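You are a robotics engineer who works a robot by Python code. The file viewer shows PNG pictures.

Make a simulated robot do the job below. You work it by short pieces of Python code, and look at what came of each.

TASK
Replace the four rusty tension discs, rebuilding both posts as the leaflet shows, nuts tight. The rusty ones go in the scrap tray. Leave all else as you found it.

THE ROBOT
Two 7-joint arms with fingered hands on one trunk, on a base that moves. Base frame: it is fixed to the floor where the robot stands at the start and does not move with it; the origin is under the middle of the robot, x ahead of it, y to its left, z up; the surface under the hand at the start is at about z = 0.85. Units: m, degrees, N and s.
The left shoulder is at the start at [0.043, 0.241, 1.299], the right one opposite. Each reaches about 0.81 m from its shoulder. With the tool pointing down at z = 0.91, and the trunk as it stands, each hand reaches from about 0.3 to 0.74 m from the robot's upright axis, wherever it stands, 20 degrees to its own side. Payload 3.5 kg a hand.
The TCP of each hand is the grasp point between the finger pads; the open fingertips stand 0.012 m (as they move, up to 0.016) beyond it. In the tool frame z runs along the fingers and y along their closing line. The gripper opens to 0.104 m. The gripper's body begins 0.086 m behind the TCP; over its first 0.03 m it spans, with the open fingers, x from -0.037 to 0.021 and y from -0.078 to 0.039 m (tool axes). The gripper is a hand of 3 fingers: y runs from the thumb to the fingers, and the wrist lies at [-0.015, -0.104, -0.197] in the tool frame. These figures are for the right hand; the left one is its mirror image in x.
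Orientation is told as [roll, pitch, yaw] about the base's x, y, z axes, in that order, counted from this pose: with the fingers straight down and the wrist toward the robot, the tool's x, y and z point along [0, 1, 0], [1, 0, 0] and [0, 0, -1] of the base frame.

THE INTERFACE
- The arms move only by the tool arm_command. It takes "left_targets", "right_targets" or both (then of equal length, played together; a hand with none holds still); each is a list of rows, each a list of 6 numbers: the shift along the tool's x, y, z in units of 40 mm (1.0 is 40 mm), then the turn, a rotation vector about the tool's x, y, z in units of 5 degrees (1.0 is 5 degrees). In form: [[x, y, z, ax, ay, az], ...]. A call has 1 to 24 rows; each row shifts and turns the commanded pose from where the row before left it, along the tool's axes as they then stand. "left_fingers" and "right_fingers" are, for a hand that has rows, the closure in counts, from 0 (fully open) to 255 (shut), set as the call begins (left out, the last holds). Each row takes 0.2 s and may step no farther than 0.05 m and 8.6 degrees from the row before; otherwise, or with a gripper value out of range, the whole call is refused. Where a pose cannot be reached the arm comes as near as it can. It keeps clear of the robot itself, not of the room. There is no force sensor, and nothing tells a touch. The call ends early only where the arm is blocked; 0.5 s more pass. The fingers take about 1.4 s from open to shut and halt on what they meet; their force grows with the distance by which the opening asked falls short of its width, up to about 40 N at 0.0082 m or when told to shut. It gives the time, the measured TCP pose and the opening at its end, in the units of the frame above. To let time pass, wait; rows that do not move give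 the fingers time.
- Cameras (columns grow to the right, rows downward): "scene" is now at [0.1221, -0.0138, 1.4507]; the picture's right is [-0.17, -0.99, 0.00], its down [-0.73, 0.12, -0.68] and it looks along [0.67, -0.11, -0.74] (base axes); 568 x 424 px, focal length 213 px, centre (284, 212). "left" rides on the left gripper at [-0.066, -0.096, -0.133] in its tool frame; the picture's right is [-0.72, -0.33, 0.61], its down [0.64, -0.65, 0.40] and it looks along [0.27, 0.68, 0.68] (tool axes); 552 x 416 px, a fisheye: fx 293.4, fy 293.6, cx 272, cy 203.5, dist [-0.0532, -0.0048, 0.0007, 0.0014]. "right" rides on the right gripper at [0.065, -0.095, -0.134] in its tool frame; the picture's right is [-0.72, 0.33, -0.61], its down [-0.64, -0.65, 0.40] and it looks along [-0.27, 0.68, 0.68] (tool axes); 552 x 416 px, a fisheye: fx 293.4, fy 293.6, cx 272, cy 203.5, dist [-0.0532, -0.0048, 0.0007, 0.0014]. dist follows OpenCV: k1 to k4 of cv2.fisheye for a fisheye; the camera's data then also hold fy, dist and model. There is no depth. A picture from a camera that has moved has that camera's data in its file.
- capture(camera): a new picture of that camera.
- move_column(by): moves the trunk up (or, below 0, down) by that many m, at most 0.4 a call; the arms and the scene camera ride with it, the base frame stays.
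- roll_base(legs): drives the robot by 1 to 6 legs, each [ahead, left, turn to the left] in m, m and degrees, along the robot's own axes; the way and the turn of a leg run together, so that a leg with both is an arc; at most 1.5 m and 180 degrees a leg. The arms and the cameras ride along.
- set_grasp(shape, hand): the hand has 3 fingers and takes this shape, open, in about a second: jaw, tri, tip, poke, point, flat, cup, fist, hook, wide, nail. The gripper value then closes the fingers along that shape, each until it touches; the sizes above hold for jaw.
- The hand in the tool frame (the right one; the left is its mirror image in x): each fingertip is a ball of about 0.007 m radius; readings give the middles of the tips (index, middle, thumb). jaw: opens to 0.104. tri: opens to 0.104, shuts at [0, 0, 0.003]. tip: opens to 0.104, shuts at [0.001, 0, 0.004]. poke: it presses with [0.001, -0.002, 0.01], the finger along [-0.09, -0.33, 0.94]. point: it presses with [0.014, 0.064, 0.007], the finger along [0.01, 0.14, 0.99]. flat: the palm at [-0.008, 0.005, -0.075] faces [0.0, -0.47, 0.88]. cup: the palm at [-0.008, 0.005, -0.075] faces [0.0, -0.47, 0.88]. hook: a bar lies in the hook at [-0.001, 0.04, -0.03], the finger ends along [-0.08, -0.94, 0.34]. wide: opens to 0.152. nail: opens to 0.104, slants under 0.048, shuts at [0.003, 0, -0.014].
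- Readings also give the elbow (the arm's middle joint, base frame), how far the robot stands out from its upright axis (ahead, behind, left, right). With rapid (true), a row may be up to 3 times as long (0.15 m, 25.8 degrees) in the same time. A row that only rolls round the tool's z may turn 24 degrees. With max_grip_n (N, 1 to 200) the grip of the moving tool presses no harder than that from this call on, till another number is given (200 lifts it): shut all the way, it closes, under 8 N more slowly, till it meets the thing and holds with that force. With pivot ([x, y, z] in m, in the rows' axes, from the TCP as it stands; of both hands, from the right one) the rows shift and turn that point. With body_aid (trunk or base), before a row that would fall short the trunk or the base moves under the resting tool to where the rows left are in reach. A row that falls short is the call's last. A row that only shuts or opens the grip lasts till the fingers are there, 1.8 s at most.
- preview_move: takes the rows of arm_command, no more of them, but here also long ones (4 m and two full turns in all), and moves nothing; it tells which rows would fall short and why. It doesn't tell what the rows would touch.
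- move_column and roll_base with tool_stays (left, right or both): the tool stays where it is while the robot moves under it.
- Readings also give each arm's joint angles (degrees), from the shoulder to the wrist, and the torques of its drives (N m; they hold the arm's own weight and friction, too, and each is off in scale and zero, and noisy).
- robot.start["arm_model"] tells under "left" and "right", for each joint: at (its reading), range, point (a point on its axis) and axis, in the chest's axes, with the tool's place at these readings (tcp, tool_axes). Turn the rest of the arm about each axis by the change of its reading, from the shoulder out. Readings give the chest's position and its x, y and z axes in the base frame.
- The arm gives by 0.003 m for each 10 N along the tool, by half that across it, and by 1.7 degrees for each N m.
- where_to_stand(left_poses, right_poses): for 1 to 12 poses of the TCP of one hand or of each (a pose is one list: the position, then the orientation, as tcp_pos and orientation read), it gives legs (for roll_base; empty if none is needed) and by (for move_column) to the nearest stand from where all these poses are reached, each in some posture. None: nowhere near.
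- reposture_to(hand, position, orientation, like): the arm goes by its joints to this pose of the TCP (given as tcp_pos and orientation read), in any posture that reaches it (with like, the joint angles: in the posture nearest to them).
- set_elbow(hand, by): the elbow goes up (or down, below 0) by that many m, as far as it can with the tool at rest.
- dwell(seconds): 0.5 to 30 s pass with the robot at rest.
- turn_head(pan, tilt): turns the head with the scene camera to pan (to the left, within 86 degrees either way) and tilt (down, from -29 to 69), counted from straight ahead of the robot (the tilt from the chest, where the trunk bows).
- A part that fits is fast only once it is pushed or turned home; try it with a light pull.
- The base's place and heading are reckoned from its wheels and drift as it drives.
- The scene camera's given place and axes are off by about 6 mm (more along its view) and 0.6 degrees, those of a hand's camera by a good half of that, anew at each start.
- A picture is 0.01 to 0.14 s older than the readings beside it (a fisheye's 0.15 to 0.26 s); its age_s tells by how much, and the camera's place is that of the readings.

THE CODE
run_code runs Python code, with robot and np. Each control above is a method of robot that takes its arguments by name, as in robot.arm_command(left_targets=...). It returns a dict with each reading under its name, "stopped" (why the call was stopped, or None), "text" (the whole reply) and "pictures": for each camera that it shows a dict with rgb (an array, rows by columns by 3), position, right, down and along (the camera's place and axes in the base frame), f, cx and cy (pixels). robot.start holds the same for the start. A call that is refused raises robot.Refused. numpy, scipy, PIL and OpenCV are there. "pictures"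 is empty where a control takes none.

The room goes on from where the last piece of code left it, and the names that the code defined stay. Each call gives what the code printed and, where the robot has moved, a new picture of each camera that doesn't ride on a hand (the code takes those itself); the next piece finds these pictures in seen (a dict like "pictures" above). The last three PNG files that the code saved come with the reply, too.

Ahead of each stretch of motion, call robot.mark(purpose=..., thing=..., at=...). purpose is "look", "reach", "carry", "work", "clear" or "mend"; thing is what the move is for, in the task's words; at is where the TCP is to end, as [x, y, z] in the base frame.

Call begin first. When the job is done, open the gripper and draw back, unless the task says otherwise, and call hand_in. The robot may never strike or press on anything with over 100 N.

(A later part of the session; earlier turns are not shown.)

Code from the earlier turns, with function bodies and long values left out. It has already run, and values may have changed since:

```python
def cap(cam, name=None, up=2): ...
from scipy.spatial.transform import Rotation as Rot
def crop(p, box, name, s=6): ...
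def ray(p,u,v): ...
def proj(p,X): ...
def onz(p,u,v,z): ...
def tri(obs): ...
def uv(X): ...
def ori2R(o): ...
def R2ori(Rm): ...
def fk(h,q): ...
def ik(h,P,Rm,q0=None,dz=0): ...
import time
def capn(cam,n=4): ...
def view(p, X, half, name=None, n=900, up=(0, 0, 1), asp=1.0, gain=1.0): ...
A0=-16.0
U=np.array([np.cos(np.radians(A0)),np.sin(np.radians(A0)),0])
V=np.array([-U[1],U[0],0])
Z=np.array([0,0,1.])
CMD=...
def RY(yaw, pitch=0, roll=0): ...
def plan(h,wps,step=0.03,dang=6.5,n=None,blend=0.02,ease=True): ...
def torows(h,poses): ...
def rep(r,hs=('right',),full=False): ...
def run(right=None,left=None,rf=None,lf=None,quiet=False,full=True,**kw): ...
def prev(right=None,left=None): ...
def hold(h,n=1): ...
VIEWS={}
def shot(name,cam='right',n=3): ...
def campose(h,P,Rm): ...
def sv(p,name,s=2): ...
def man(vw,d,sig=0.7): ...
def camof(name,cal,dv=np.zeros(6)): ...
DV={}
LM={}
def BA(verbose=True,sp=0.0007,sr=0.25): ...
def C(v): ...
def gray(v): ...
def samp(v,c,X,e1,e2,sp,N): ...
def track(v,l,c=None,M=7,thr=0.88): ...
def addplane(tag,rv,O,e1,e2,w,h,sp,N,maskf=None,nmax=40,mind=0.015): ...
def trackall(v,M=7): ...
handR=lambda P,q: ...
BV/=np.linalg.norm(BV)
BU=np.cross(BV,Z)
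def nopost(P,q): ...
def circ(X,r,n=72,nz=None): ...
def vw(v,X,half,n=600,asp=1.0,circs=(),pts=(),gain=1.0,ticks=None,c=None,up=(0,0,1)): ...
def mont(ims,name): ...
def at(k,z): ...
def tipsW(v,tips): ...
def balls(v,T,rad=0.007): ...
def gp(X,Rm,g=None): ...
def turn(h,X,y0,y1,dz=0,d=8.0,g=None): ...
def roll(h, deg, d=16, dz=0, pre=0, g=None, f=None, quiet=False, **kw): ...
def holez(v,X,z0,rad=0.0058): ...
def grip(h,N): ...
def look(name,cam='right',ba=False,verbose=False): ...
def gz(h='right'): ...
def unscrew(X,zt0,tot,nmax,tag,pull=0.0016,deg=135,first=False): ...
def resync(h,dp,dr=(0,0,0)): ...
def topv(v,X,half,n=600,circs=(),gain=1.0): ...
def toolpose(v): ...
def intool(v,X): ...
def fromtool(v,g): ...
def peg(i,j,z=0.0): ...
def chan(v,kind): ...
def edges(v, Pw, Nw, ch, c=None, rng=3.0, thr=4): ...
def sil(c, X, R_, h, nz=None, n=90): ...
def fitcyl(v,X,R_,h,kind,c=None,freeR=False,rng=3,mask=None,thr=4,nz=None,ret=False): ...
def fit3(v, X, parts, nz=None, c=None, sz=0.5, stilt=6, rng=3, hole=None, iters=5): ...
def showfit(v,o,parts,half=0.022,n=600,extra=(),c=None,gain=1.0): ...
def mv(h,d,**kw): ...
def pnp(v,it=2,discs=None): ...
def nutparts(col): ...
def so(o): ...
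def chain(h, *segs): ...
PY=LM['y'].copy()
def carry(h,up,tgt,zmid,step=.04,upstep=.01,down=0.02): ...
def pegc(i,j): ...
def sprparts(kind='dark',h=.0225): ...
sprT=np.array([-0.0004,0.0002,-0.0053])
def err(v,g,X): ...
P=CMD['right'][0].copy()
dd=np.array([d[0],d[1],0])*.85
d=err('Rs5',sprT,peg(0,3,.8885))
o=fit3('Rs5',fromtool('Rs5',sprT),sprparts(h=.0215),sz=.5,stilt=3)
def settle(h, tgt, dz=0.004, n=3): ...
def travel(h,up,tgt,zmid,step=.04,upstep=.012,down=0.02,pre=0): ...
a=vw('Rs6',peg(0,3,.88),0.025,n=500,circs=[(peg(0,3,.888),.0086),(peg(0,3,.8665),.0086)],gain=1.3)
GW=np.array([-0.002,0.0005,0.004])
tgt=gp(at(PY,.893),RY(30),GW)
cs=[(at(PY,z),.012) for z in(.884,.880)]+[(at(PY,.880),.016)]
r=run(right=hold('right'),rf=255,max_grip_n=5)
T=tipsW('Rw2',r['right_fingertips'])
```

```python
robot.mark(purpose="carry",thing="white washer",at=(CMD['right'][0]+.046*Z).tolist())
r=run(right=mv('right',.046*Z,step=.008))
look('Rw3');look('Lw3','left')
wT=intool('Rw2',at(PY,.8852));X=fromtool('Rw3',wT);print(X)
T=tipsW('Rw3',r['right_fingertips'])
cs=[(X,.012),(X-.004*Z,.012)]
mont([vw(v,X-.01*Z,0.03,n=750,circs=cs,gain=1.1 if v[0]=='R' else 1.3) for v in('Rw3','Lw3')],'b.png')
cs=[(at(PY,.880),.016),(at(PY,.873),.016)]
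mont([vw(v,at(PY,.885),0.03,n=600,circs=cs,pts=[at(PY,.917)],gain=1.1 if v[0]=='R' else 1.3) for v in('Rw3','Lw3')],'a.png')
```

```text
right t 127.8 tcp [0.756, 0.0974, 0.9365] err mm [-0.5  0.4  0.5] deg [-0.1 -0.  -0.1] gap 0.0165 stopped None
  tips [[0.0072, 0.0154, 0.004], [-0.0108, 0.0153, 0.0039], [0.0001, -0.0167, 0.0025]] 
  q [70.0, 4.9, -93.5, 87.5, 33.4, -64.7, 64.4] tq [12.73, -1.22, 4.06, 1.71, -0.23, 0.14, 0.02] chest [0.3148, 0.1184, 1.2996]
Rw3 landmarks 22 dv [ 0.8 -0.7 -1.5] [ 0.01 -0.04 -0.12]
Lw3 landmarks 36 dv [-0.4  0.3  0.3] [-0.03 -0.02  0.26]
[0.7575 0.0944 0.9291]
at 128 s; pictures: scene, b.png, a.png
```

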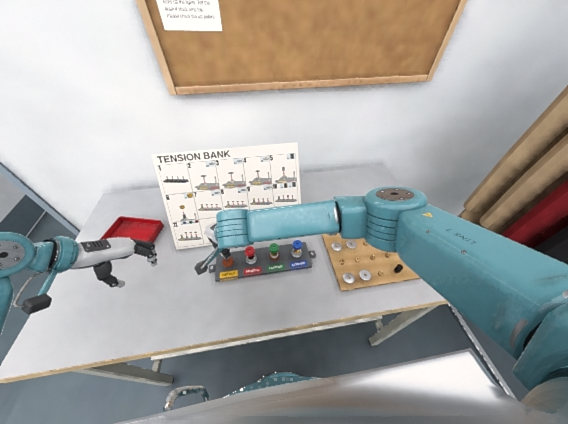

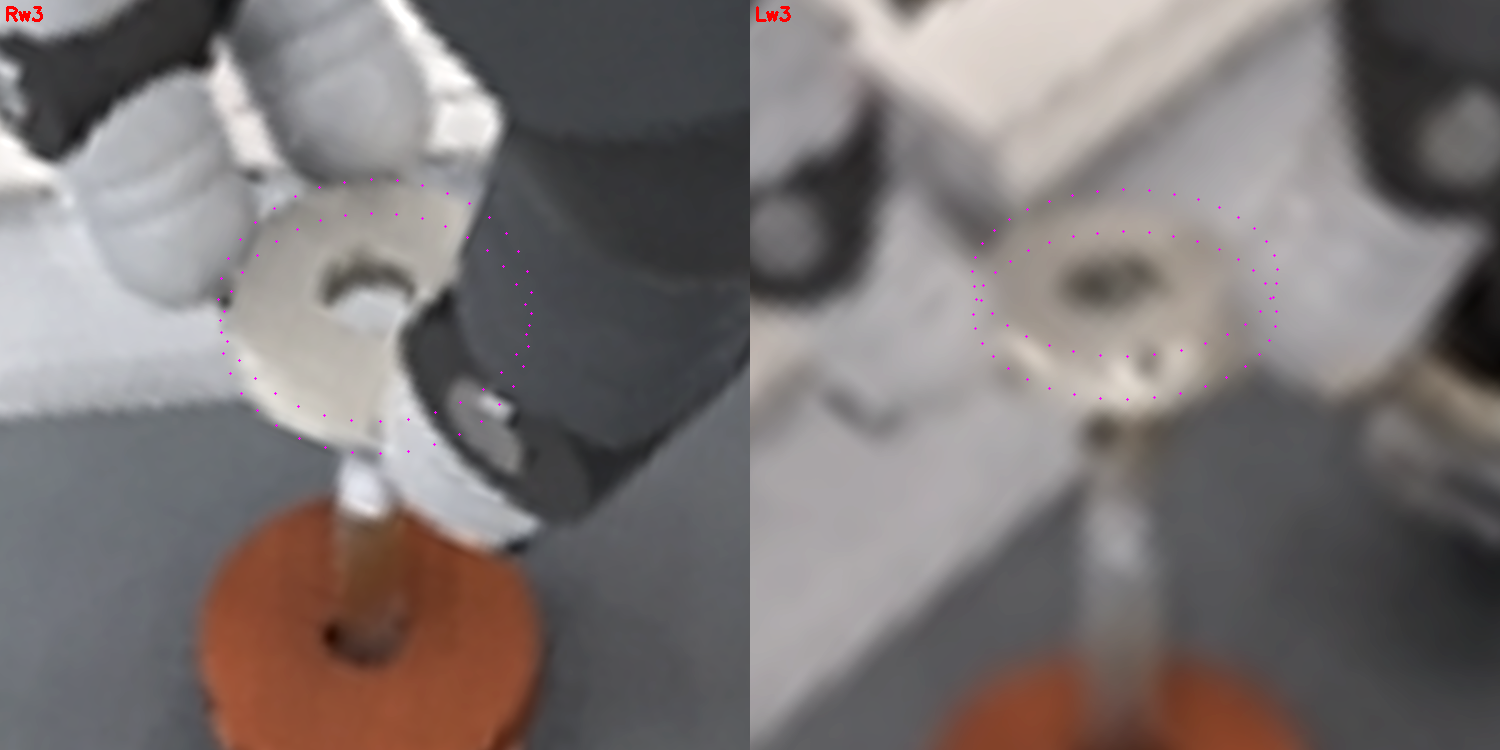

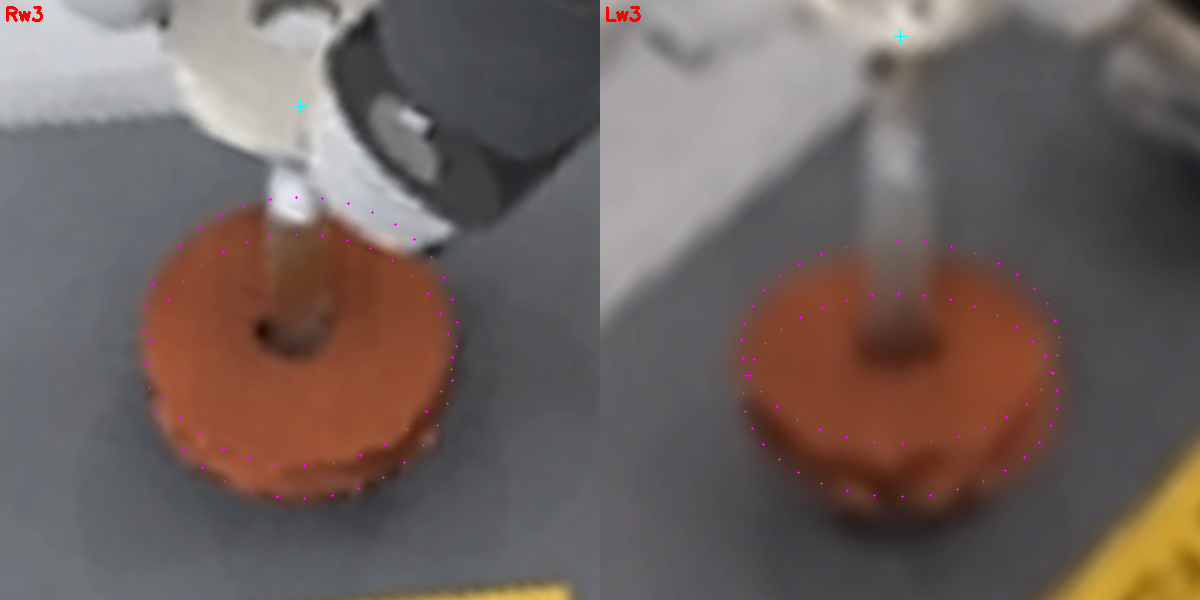

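```python
def pix(v,X,half,n,x,y,asp=1.0):
    # image pixel of point (x,y) in a vw() picture
    c=C(v);X=np.asarray(X,float);d=X-c['position'];a=d/np.linalg.norm(d);rt=np.cross(a,Z);rt/=np.linalg.norm(rt);dn=np.cross(a,rt)
    return proj(c,X+(x-n/2)*2*half/n*rt+(y-int(n*asp)/2)*2*half/n*dn)
X=fromtool('Rw3',wT)
Q,e=tri([(C('Rw3'),*pix('Rw3',X-.01*Z,.03,750,368,294)),(C('Lw3'),*pix('Lw3',X-.01*Z,.03,750,362,285))]);print(Q,e,intool('Rw3',Q),wT)
wT=intool('Rw3',Q)
TC=[]
for l,s in(((368,578),(163,221)),((485,660),(153,243)),((302,738),(119,216))):
    Q,e=tri([(C('L2'),l[0]/2,l[1]/2),(C('S1'),*s)]);print(Q,e);TC.append(Q)
TRAY=(TC[1]+TC[2])/2;print(TRAY,np.linalg.norm(TC[0]-TC[1]),np.linalg.norm(TC[0]-TC[2]))
print([onz(C('S1'),*s,.875) for s in((119,216),(163,221),(153,243),(102,237))])
GL=np.array([0.002,0.0005,0.005])
tgtR=gp(peg(0,2,.884),RY(30),wT)
pr=travel('right',0,tgtR,.955)
tgtL=gp(at(PY,.890),RY(-30),GL)
pl=chain('left',lambda:hold('left',3),lambda:travel('left',0,tgtL,.965,step=.03))
print(len(pr),len(pl));prev(right=pr,left=pl)
sv_=CMD['left'];CMD['left']=list(tgtL)
sv_,CMD['left']=None,sv_
print(robot.where_to_stand(left_poses=[[*at(TRAY,.885),0,0,-16],[*at(TRAY,.95),0,0,-16]])['text'])
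```

```text
[0.7587 0.0945 0.9276] [array([-0.3,  0.2]), array([-0.2, -0. ])] [-0.002   0.001   0.0068] [-0.0018 -0.0002  0.0054]
[1.0197 0.2622 0.8646] [array([ 1.7, -0.4]), array([-0.5, -0.6])]
[0.9758 0.3183 0.8001] [array([-6.8,  0.1]), array([1.2, 2.6])]
[1.0953 0.397  0.8733] [array([-0.4,  0.2]), array([0.2, 0.1])]
[1.0356 0.3576 0.8367] 0.0960828708640806 0.15476219049743845
[array([1.0943, 0.3968, 0.875 ]), array([1.005 , 0.2574, 0.875 ]), array([0.9214, 0.2934, 0.875 ]), array([1.0158, 0.4427, 0.875 ])]
18 17
every row is in reach
left fingertips at the last pose, as now bent (base frame): [[0.777, 0.063, 0.891], [0.79, 0.074, 0.891], [0.73, 0.121, 0.892]]
right fingertips at the last pose, as now bent (base frame): [[0.549, -0.291, 0.887], [0.555, -0.309, 0.887], [0.52, -0.307, 0.888]]
legs: [[0.075, 0.0, 0.0]]
by: -0.1
at 128 s; pictures: scene
```

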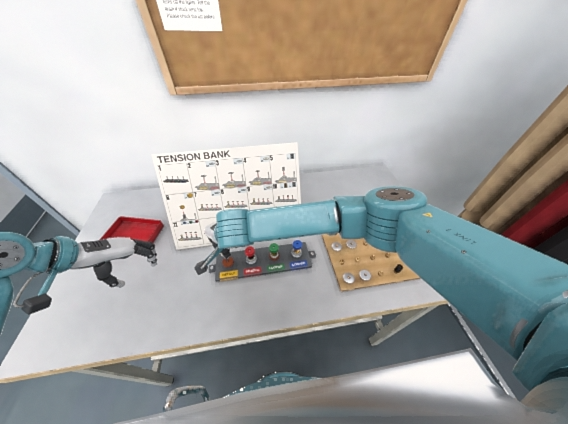

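```python
TRAY=np.mean([onz(C('S1'),*s,.875) for s in((119,216),(163,221),(153,243),(102,237))],0)
pl=chain('left',lambda:hold('left',4),lambda:travel('left',0,tgtL,.965,step=.03))
robot.mark(purpose="carry",thing="white washer",at=tgtR[0].tolist())
r=run(right=pr,left=pl,lf=155)
look('Rw4');look('Ld1','left')
d=err('Rw4',wT,peg(0,2,.880))
X=fromtool('Rw4',wT)
T=tipsW('Ld1',r['left_fingertips']);print(T,intool('Ld1',at(PY,.879)))
mont([vw('Rw4',X-.008*Z,0.03,n=750,circs=[(X,.012),(X,.004)]+pegc(0,2)),vw('Ld1',at(PY,.885),0.035,n=750,circs=cs+balls('Ld1',T),gain=1.3)],'a.png')
```

```text
right t 131.7 tcp [0.537, -0.3023, 0.8923] err mm [-1.9 -0.8  1.5] deg [ 0.   0.  -0.1] gap 0.0 stopped None
  tips [[0.0053, 0.0041, 0.0055], [-0.0104, 0.005, 0.0022], [0.0002, -0.004, 0.0034]] 
  q [63.1, 84.0, -103.3, 117.5, 38.6, -19.3, 33.8] tq [5.03, 5.24, 2.92, 1.52, 0.1, 0.28, 0.05] chest [0.3133, 0.1182, 1.2995]
left t 131.7 tcp [0.7569, 0.0932, 0.8923] err mm [ 1.1 -0.4 -2.7] deg [ 0.2 -0.1 -0.1] gap 0.0401 stopped None
  tips [[-0.0059, 0.027, 0.0035], [0.0109, 0.0265, 0.0042], [0.0001, -0.028, 0.0032]] 
  q [17.8, 13.3, -27.9, 105.2, 18.0, -74.0, 1.8] tq [7.3, -0.49, 1.74, 4.84, -0.09, 0.58, 0.05] chest [0.3133, 0.1182, 1.2995]
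Rw4 landmarks 8 dv [-1.6  0.2  0.7] [-0.03  0.09 -0.21]
Ld1 landmarks 33 dv [ 1.5  0.4 -0.9] [ 0.41  0.05 -0.09]
Rw4 part at [ 0.5387 -0.303   0.8847] to target mm [ 1.6 -0.2 -4.7]
[[0.7718 0.0705 0.8905]
 [0.7835 0.0825 0.8898]
 [0.738  0.1143 0.8911]] [ 0.0006 -0.0002  0.0152]
at 132 s; pictures: scene, a.png
```

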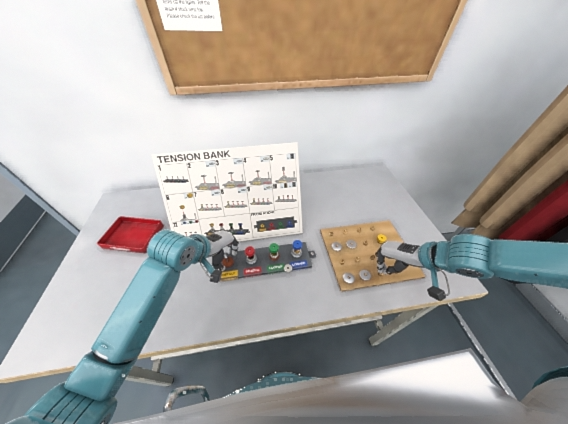

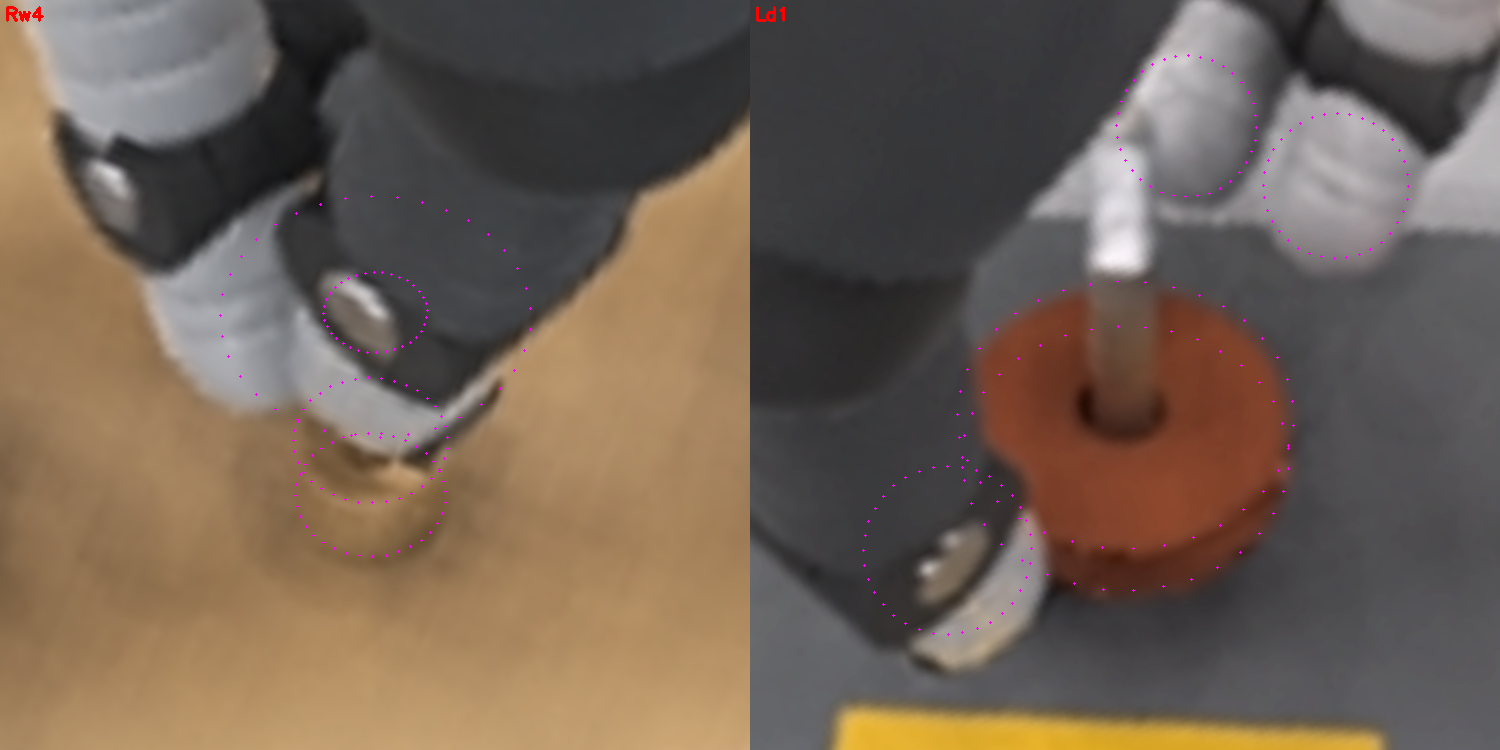

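```python
shot('S4','scene',6)
W0=onz(C('S4'),288,267,.864);print(W0)
mont([vw(v,W0,0.04,n=500,gain=1.1) for v in('S4','Rw4','Ld1')],'a.png')
sv(VIEWS['Rw4'],'b.png');sv(VIEWS['Ld1'],'c.png')
```

```text
[ 0.6706 -0.0644  0.864 ]
at 132 s; pictures: a.png, b.png, c.png
```

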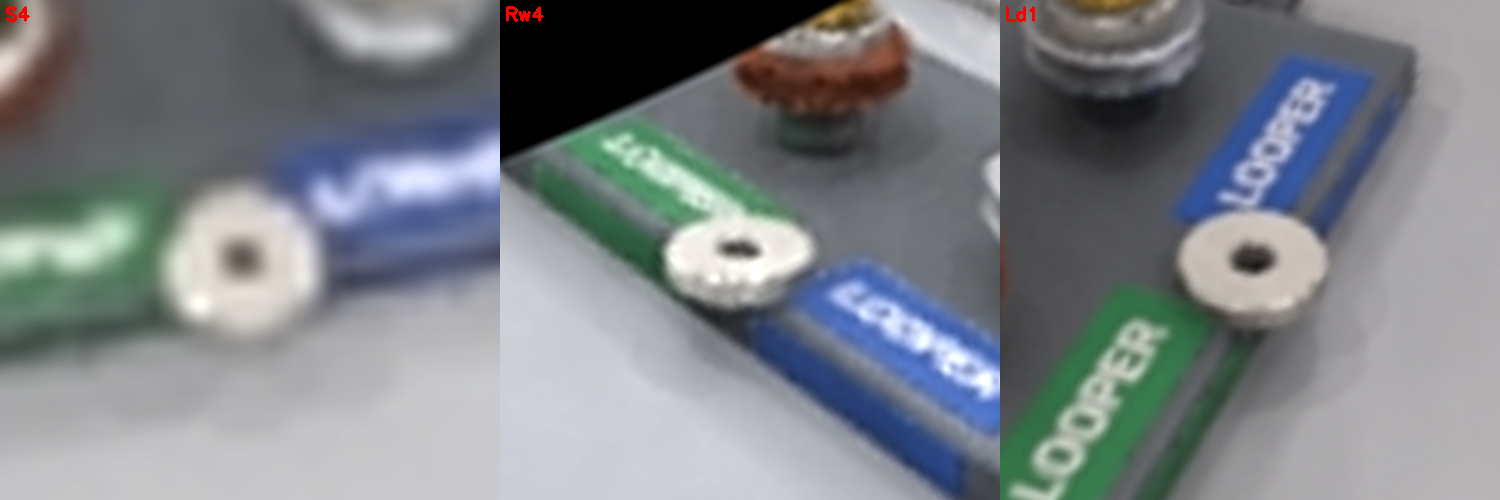

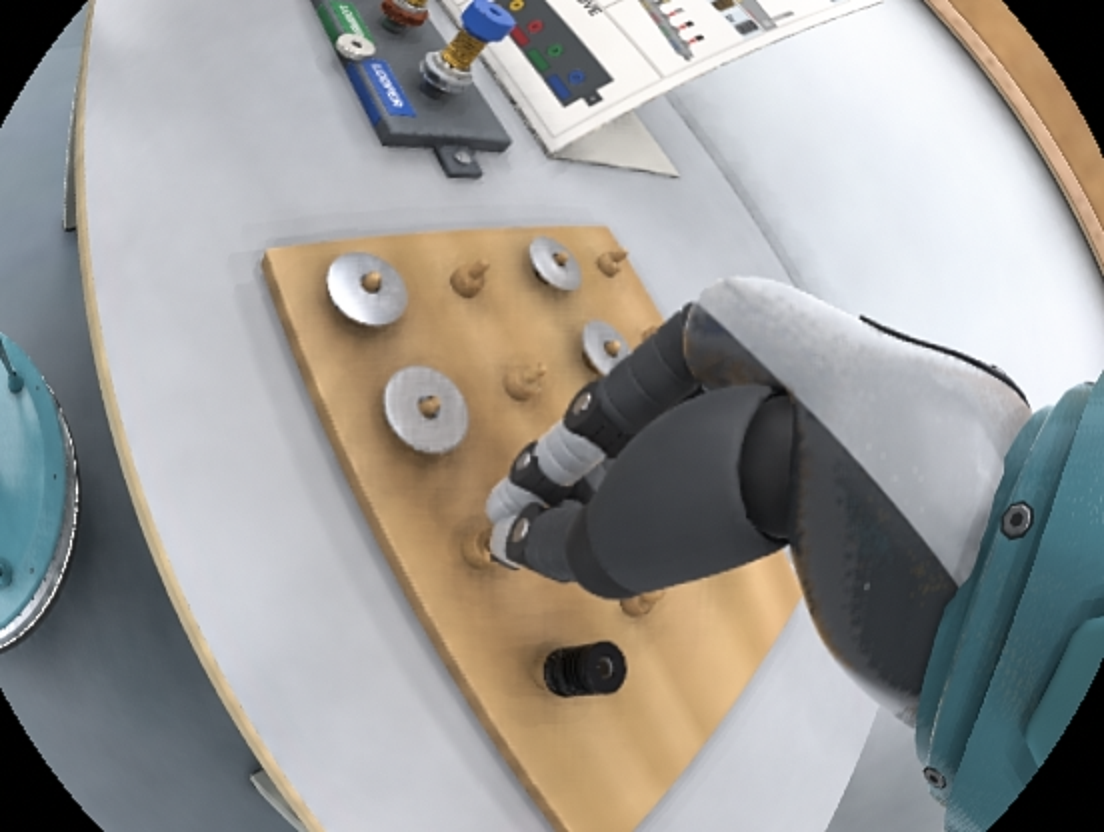

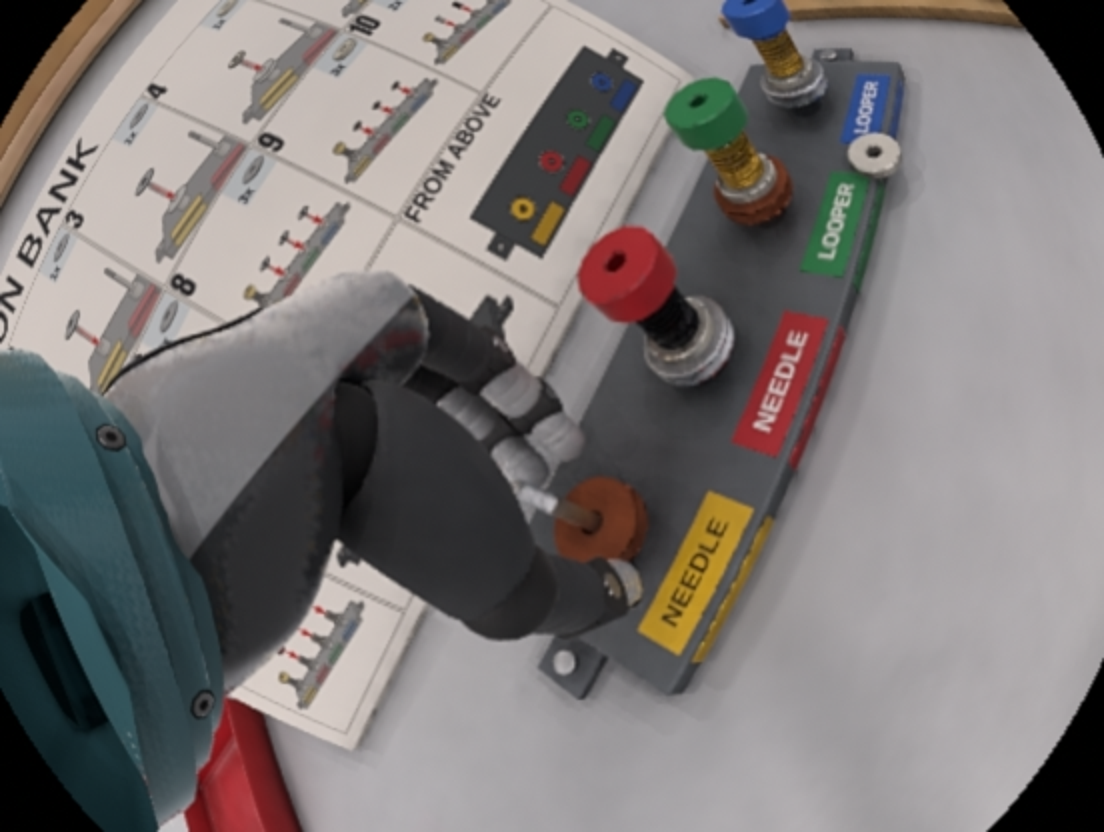

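```python
GL=np.array([0.002,0.0,0.005])
d=err('Ld1',GL,at(PY,.8785))
robot.mark(purpose="reach",thing="upper rusty disc, yellow post",at=(CMD['left'][0]+d).tolist())
r=run(left=mv('left',d,n=4),lf=162,quiet=True)
r=run(left=hold('left'),lf=255,max_grip_n=7)
look('Ld2','left');d=err('Ld2',GL,at(PY,.8785))
T=tipsW('Ld2',r['left_fingertips'])
mont([vw('Ld2',at(PY,.88),0.035,n=750,circs=cs+balls('Ld2',T),gain=1.3)],'a.png')
CH_P=np.array(r['chest position']);CH_R=np.array(r['chest axes']).T
for pit,yaw,z in((-20,0,.895),(-25,0,.895),(-25,10,.895),(-30,10,.895),(-25,10,.95)):
    Rm=Rot.from_euler('z',A0+yaw,degrees=True).as_matrix()@ori2R([0,pit,0])
    print(pit,yaw,z,ik('left',at(TRAY-.015*U,z),Rm,r['left_joint angles']))
```

```text
Ld1 part at [0.7588 0.0955 0.8892] to target mm [ -1.2  -0.8 -10.7]
left t 133.8 tcp [0.7541, 0.0914, 0.8843] err mm [-0.6 -1.4 -0. ] deg [ 0.1 -0.1 -0.1] gap 0.0261 stopped None
  tips [[-0.0059, 0.0188, 0.0038], [0.0113, 0.0207, 0.0035], [-0.0004, -0.0221, 0.0029]] 
  q [17.1, 13.1, -28.2, 104.2, 17.6, -72.4, 1.6] tq [7.29, -0.23, 2.14, 4.89, -0.11, 0.48, -0.01] chest [0.3133, 0.1182, 1.2995]
Ld2 landmarks 33 dv [ 0.8 -0.2  0.7] [ 0.37  0.01 -0.08]
Ld2 part at [0.7569 0.094  0.8801] to target mm [ 0.7  0.6 -1.6]
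-20 0 0.895 (array([ 27.1752,  30.1338,  -8.0452,  67.6173,  38.1312, -33.4897,  -8.7882]), np.float64(0.00018956522478658205))
-25 0 0.895 (array([ 24.6517,  31.8019, -10.3126,  68.463 ,  39.9811, -25.5543,  -7.5908]), np.float64(0.00023164185446167518))
-25 10 0.895 (array([ 22.717 ,  23.2124,  -1.9271,  72.6261,  14.4731, -30.5893,   9.1531]), np.float64(0.00010142453964690827))
-30 10 0.895 (array([ 20.3852,  21.3901,   0.3325,  72.6961,  13.0639, -23.8224,   7.9068]), np.float64(0.00012023089541602922))
-25 10 0.95 (array([ 23.1823,  24.9762,  -0.2615,  82.4303,  15.1382, -41.0059,   9.9751]), np.float64(6.764718749036514e-05))
at 134 s; pictures: scene, a.png
```

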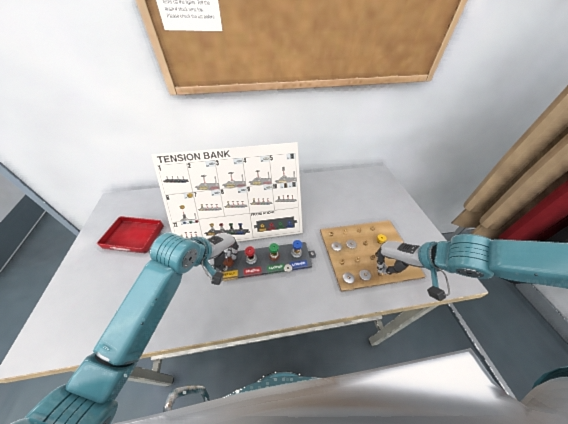

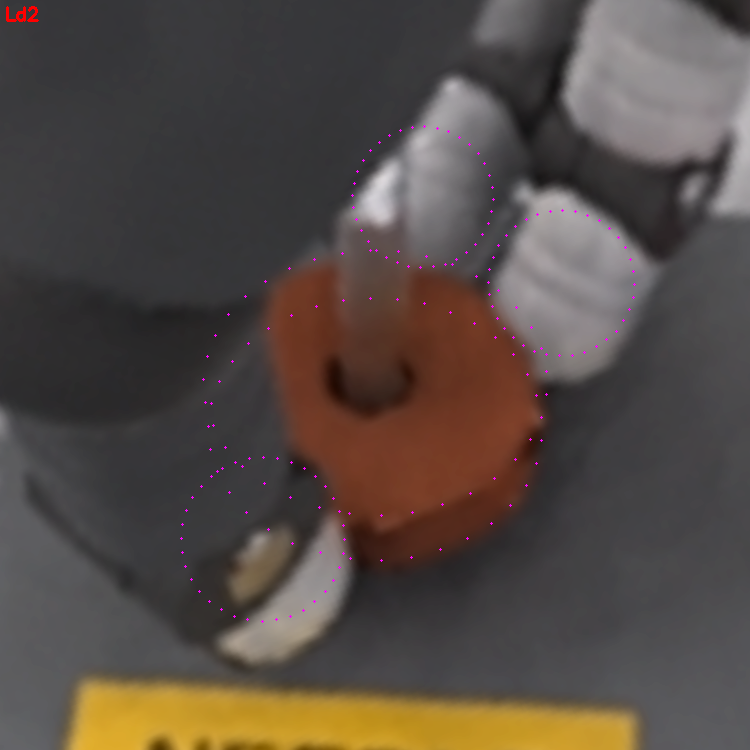

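```python
dT=intool('Ld2',at(PY,.8792))
robot.mark(purpose="carry",thing="upper rusty disc, yellow post",at=(CMD['left'][0]+.05*Z).tolist())
r=run(left=mv('left',.05*Z,step=.009))
look('Ld3','left');time.sleep(1.5);shot('Ld3b','left');DV['Ld3b']=DV['Ld3']
ims=[]
for v in('Ld2','Ld3','Ld3b'):
    X=fromtool(v,dT);ims.append(vw(v,X-.005*Z,0.035,n=500,circs=[(X,.016)],gain=1.3))
mont(ims,'a.png')
def RT(yaw,pit): return Rot.from_euler('z',A0+yaw,degrees=True).as_matrix()@ori2R([0,pit,0])
tgt=gp(at(TRAY-.005*U,.872),RT(5,-20),GL)
pl=plan('left',[(at(PY+.1*V-.0*U,.965),RT(-18,-6)),(at(TRAY-.13*U+.0*V,.95),RT(0,-15)),(tgt[0]+.03*Z-.01*U,tgt[1]),tgt],step=.035,blend=.08)
print(len(pl),tgt[0]);prev(left=pl)
```

```text
left t 135.9 tcp [0.7579, 0.0907, 0.9344] err mm [ 3.2 -2.1  0.1] deg [ 0.1 -0.1 -0.1] gap 0.0239 stopped None
  tips [[-0.0061, 0.0171, 0.0039], [0.0113, 0.0201, 0.0039], [-0.0004, -0.0221, 0.0029]] 
  q [20.9, 13.0, -27.2, 110.3, 19.2, -81.7, 3.5] tq [8.46, -0.61, 2.04, 5.06, -0.11, 0.45, 0.08] chest [0.3133, 0.1183, 1.2995]
Ld3 landmarks 35 dv [ 3.1  0.1 -0. ] [ 0.37  0.   -0.05]
16 [1.0023 0.3473 0.8767]
every row is in reach
left fingertips at the last pose, as now bent (base frame): [[1.019, 0.338, 0.879], [1.024, 0.354, 0.879], [0.983, 0.351, 0.866]]
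at 136 s; pictures: scene, a.png
```

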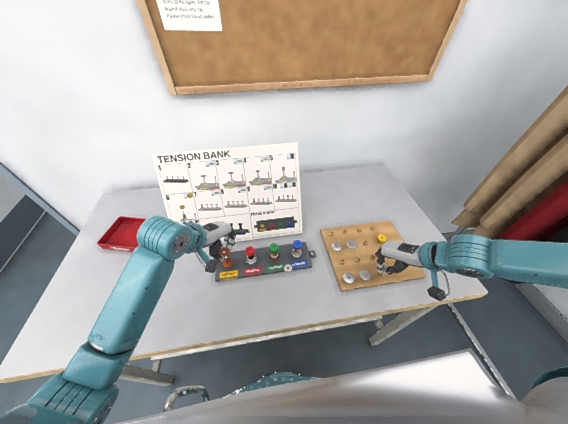

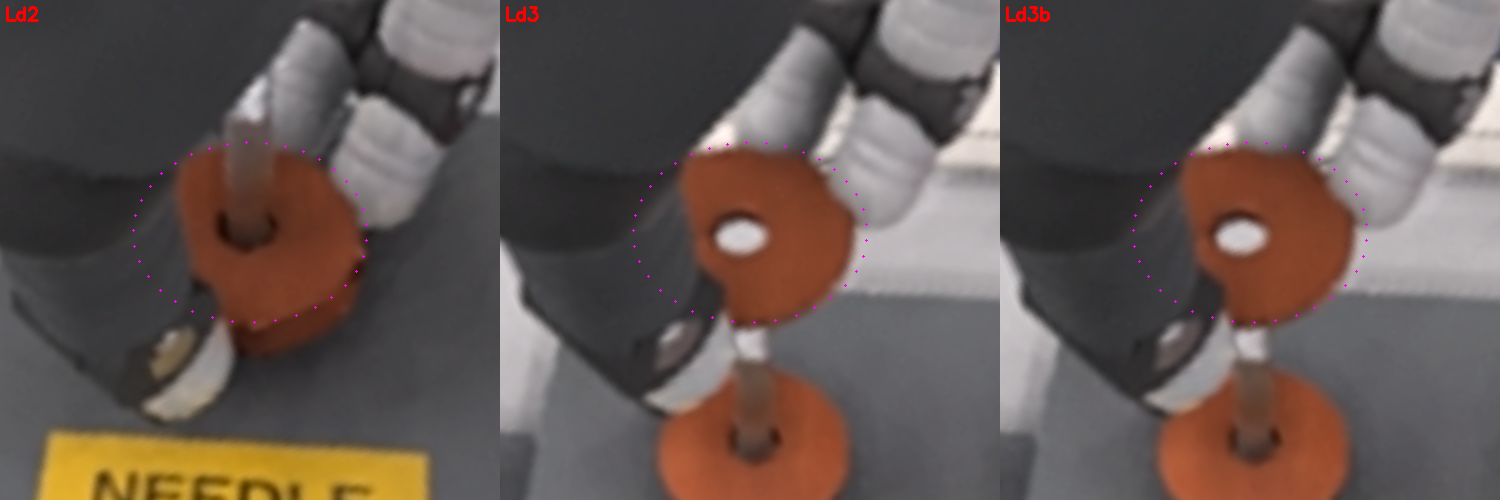

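```python
mont([topv(v,at(TRAY,.875),0.13,500) for v in('S3','L2','R3')],'a.png')
mont([topv(v,at(TRAY,.865),0.13,500) for v in('S3','L2','R3')],'b.png')
```

```text
at 136 s; pictures: a.png, b.png
```

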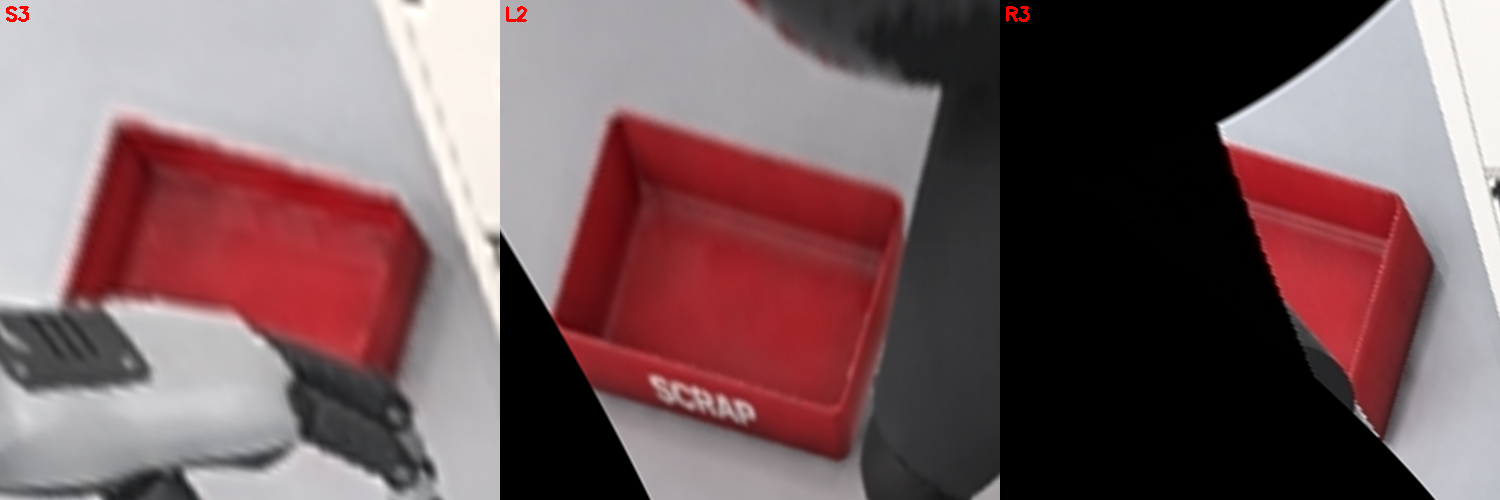

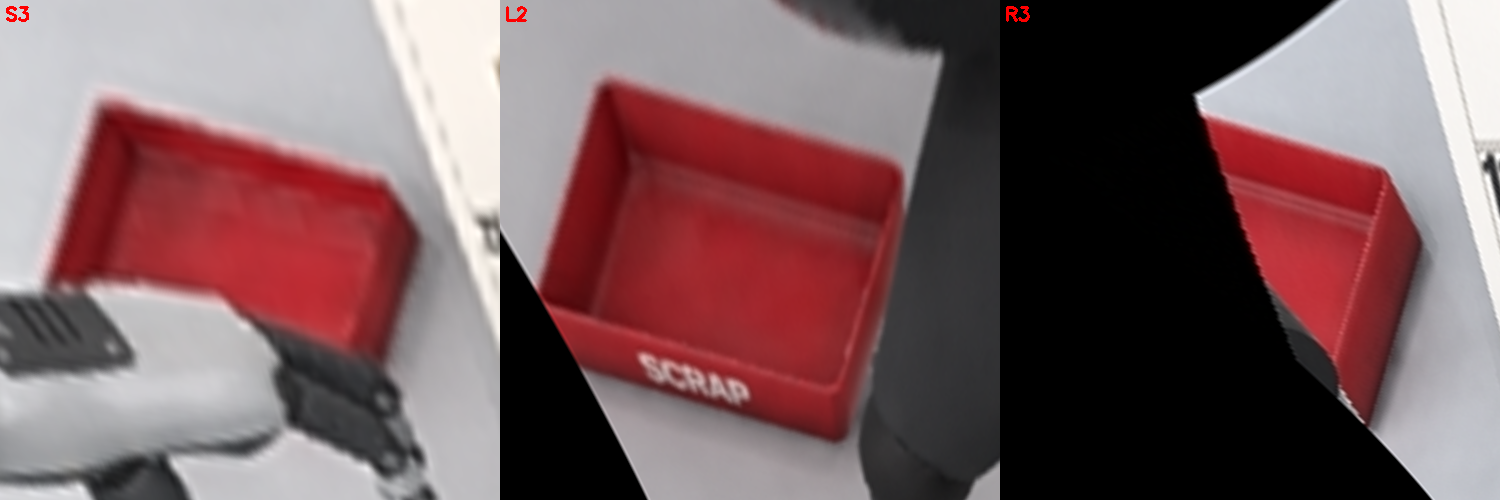

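```python
TRAY=at(TRAY+.011*BV-.005*BU,.875);TL=np.cos(np.radians(16))*BV+np.sin(np.radians(16))*BU;TU=np.cross(TL,Z)
def to_tray(off,du=0.004):
    tgt=gp(at(TRAY+off*TL+du*TU,.872),RT(-3,-16),GL)
    P=CMD['left'][0]
    return plan('left',[(at(P+.03*V,.968),CMD['left'][1]),(at(PY+.17*V+.015*U,.965),RT(-15,-6)),(at(tgt[0]-.075*U,.945),RT(-5,-13)),(tgt[0]+.035*Z-.005*U,tgt[1]),tgt],step=.035,blend=.06)
pl=to_tray(.035);print(len(pl));prev(left=pl)
```

```text
17
every row is in reach
left fingertips at the last pose, as now bent (base frame): [[1.042, 0.374, 0.878], [1.049, 0.389, 0.878], [1.008, 0.392, 0.868]]
at 136 s; pictures: scene
```

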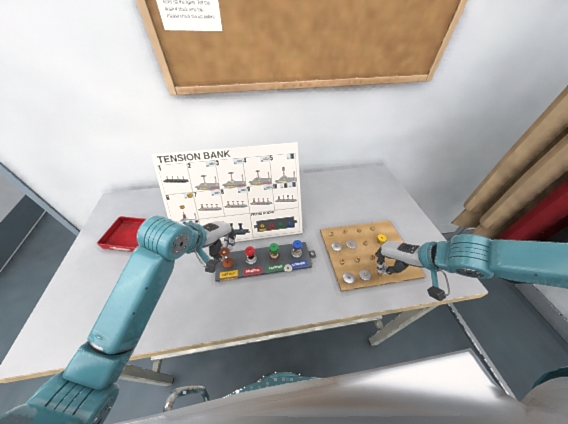

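```python
robot.mark(purpose="carry",thing="upper rusty disc, yellow post",at=pl[-1][0].tolist())
r=run(left=pl)
shot('Lt1','left');sv(VIEWS['Lt1'],'a.png')
```

```text
left t 139.8 tcp [1.0304, 0.3836, 0.8759] err mm [ 3.3 -2.2 -0.9] deg [ 0.1  0.1 -0.1] gap 0.0 stopped None
  tips [[-0.0053, 0.0036, 0.0037], [0.0111, 0.0022, 0.0032], [0.0017, -0.0046, 0.0027]] 
  q [42.7, 26.1, -1.0, 38.4, 54.1, -34.9, -42.7] tq [11.43, 5.37, 1.63, 5.28, 0.19, 0.45, 0.09] chest [0.3144, 0.1184, 1.301]
at 140 s; pictures: scene, a.png
```

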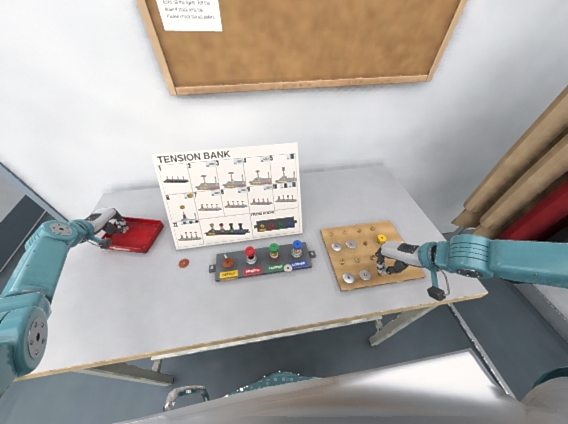

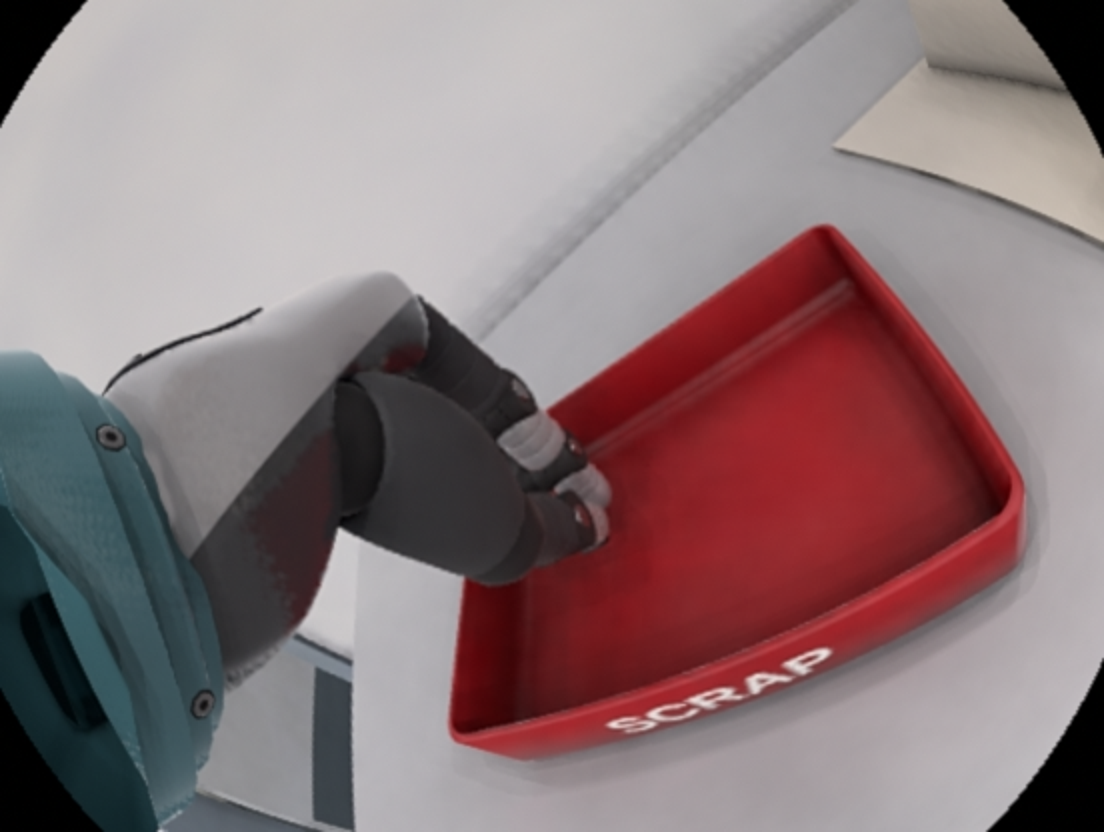

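```python
shot('S5','scene',8)
a=chan('S5','rust');ys,xs=np.mgrid[255:272,175:194];w=np.clip(a[255:272,175:194]-10,0,None);uvc=((xs*w).sum()/w.sum(),(ys*w).sum()/w.sum())
RD=onz(C('S5'),*uvc,.852);print(uvc,RD,(RD-PY)@BU,(RD-PY)@BV,(LM['lbl']-RD)@BU,(LM['lbl']-RD)@BV)
W0,e=tri([(C('Rw4'),*pix('Rw4',W0,.04,500,240,248)),(C('Ld1'),*pix('Ld1',W0,.04,500,253,258)),(C('S4'),*pix('S4',W0,.04,500,242,258))]);print(W0,e)
mont([vw('S5',RD,.05,n=600,circs=[(RD,.016)]),vw('S5',W0,.05,n=600,circs=[(W0,.012)])],'a.png')
mont([vw('Ls2',at(PY,.925),.06,n=750,gain=1.3),vw('Lw1',at(PY,.915),.06,n=750,gain=1.3)],'b.png')
```

```text
(np.float64(183.32701643411067), np.float64(262.85885570639425)) [0.8244 0.2207 0.852 ] 0.030335111149813573 0.1393923163319102 0.05779158434550885 0.034030982542938834
[ 0.67   -0.0626  0.864 ] [array([-0.1,  0. ]), array([-0.1, -0. ]), array([ 0., -0.])]
at 140 s; pictures: a.png, b.png
```

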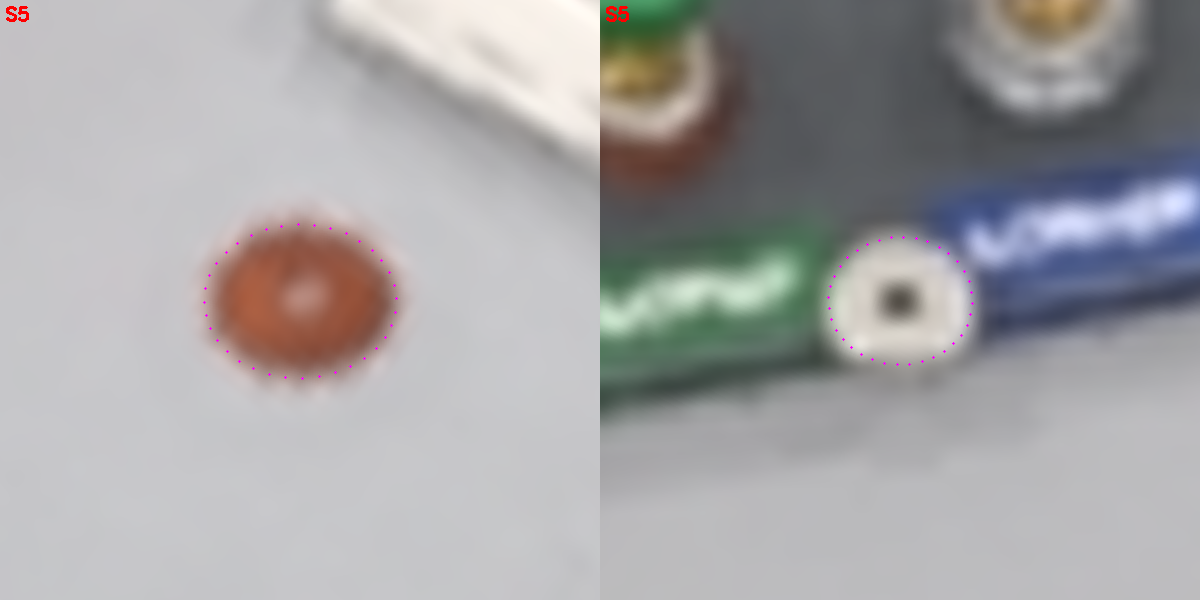

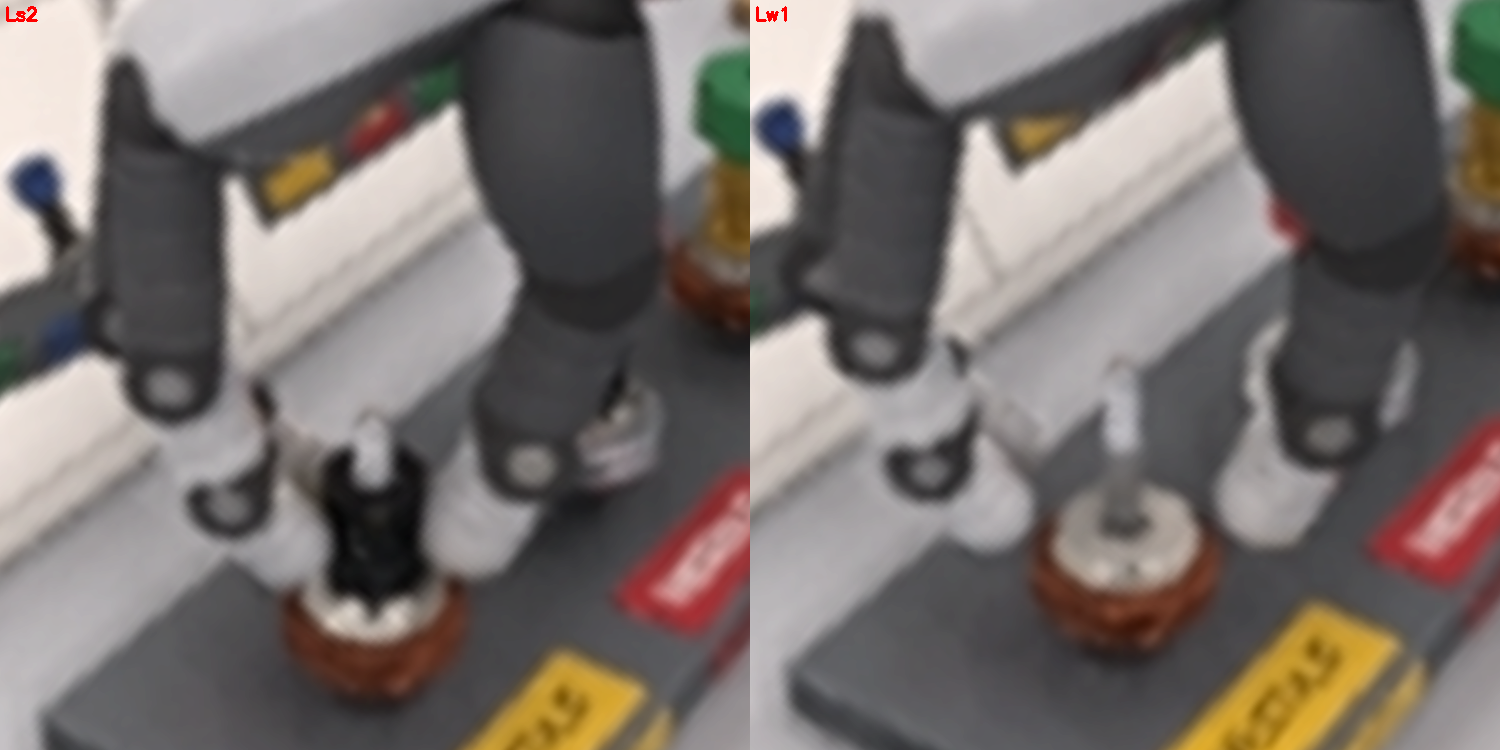

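```python
P=CMD['left'][0].copy()
hov=(at(RD-.02*U,.925),RY(-30))
pl=plan('left',[(at(P-.01*U,.925),None),(at(P-.13*U-.02*V,.94),RT(-15,-6)),hov],step=.035,blend=.06)
robot.mark(purpose="mend",thing="dropped rusty disc",at=hov[0].tolist())
r=run(left=pl,lf=120,quiet=True)
r=robot.set_grasp(shape='nail',hand='left');rep(r,['left'],True);print(r['text'])
look('Lm1','left');sv(VIEWS['Lm1'],'a.png')
```

```text
left t 143.7 tcp [0.8047, 0.226, 0.9255] err mm [-0.5 -0.2  0.5] deg [-0.1 -0.2  0.1] gap 0.092 stopped None
  tips [[0.0001, 0.0583, 0.0013], [0.0096, -0.0031, -0.0451], [-0.0003, -0.0586, 0.0016]] 
  q [15.7, 29.1, -12.1, 107.8, 39.3, -74.4, -9.7] tq [7.47, 3.94, 3.13, 4.4, 0.1, 0.48, -0.01] chest [0.3145, 0.1184, 1.3008]
t: 143.7
left_tcp_pos: [0.8047, 0.226, 0.9255]
left_orientation: [0.1, -0.2, -45.9]
left_finger_gap: 0.092
left_shape: nail
left_fingertips: [[0.0001, 0.0583, 0.0013], [0.0096, -0.0031, -0.0451], [-0.0003, -0.0586, 0.0016]]
left_joint angles: [15.7, 29.1, -12.1, 107.8, 39.3, -74.4, -9.7]
left_joint torques: [7.47, 3.94, 3.13, 4.4, 0.1, 0.48, -0.01]
left_elbow: [0.5143, 0.4591, 1.0445]
right_tcp_pos: [0.5369, -0.3022, 0.8925]
right_orientation: [-0.1, 0.0, 13.9]
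right_finger_gap: 0.0
right_shape: jaw
right_fingertips: [[0.0053, 0.0041, 0.0055], [-0.0104, 0.005, 0.0022], [0.0002, -0.004, 0.0034]]
right_joint angles: [63.1, 84.0, -103.3, 117.4, 38.5, -19.3, 33.9]
right_joint torques: [5.1, 5.46, 2.76, 1.39, 0.07, 0.37, 0.03]
right_elbow: [0.2336, -0.4195, 1.2618]
trunk travel left (down, up): [-0.394, 0.36]
robot x, y, heading: [0.2892, 0.1269, -15.5]
stands out: [0.528, 0.24, 0.452, 0.602]
chest position: [0.3145, 0.1184, 1.3008]
chest axes: [[0.9606, -0.2702, -0.0643], [0.2708, 0.9626, 0.0], [0.0619, -0.0174, 0.9979]]
head pan, tilt: [-9.5, 47.4]
Lm1 landmarks 37 dv [0.7 1.2 1. ] [ 0.06 -0.1   0.  ]
at 144 s; pictures: scene, a.png
```

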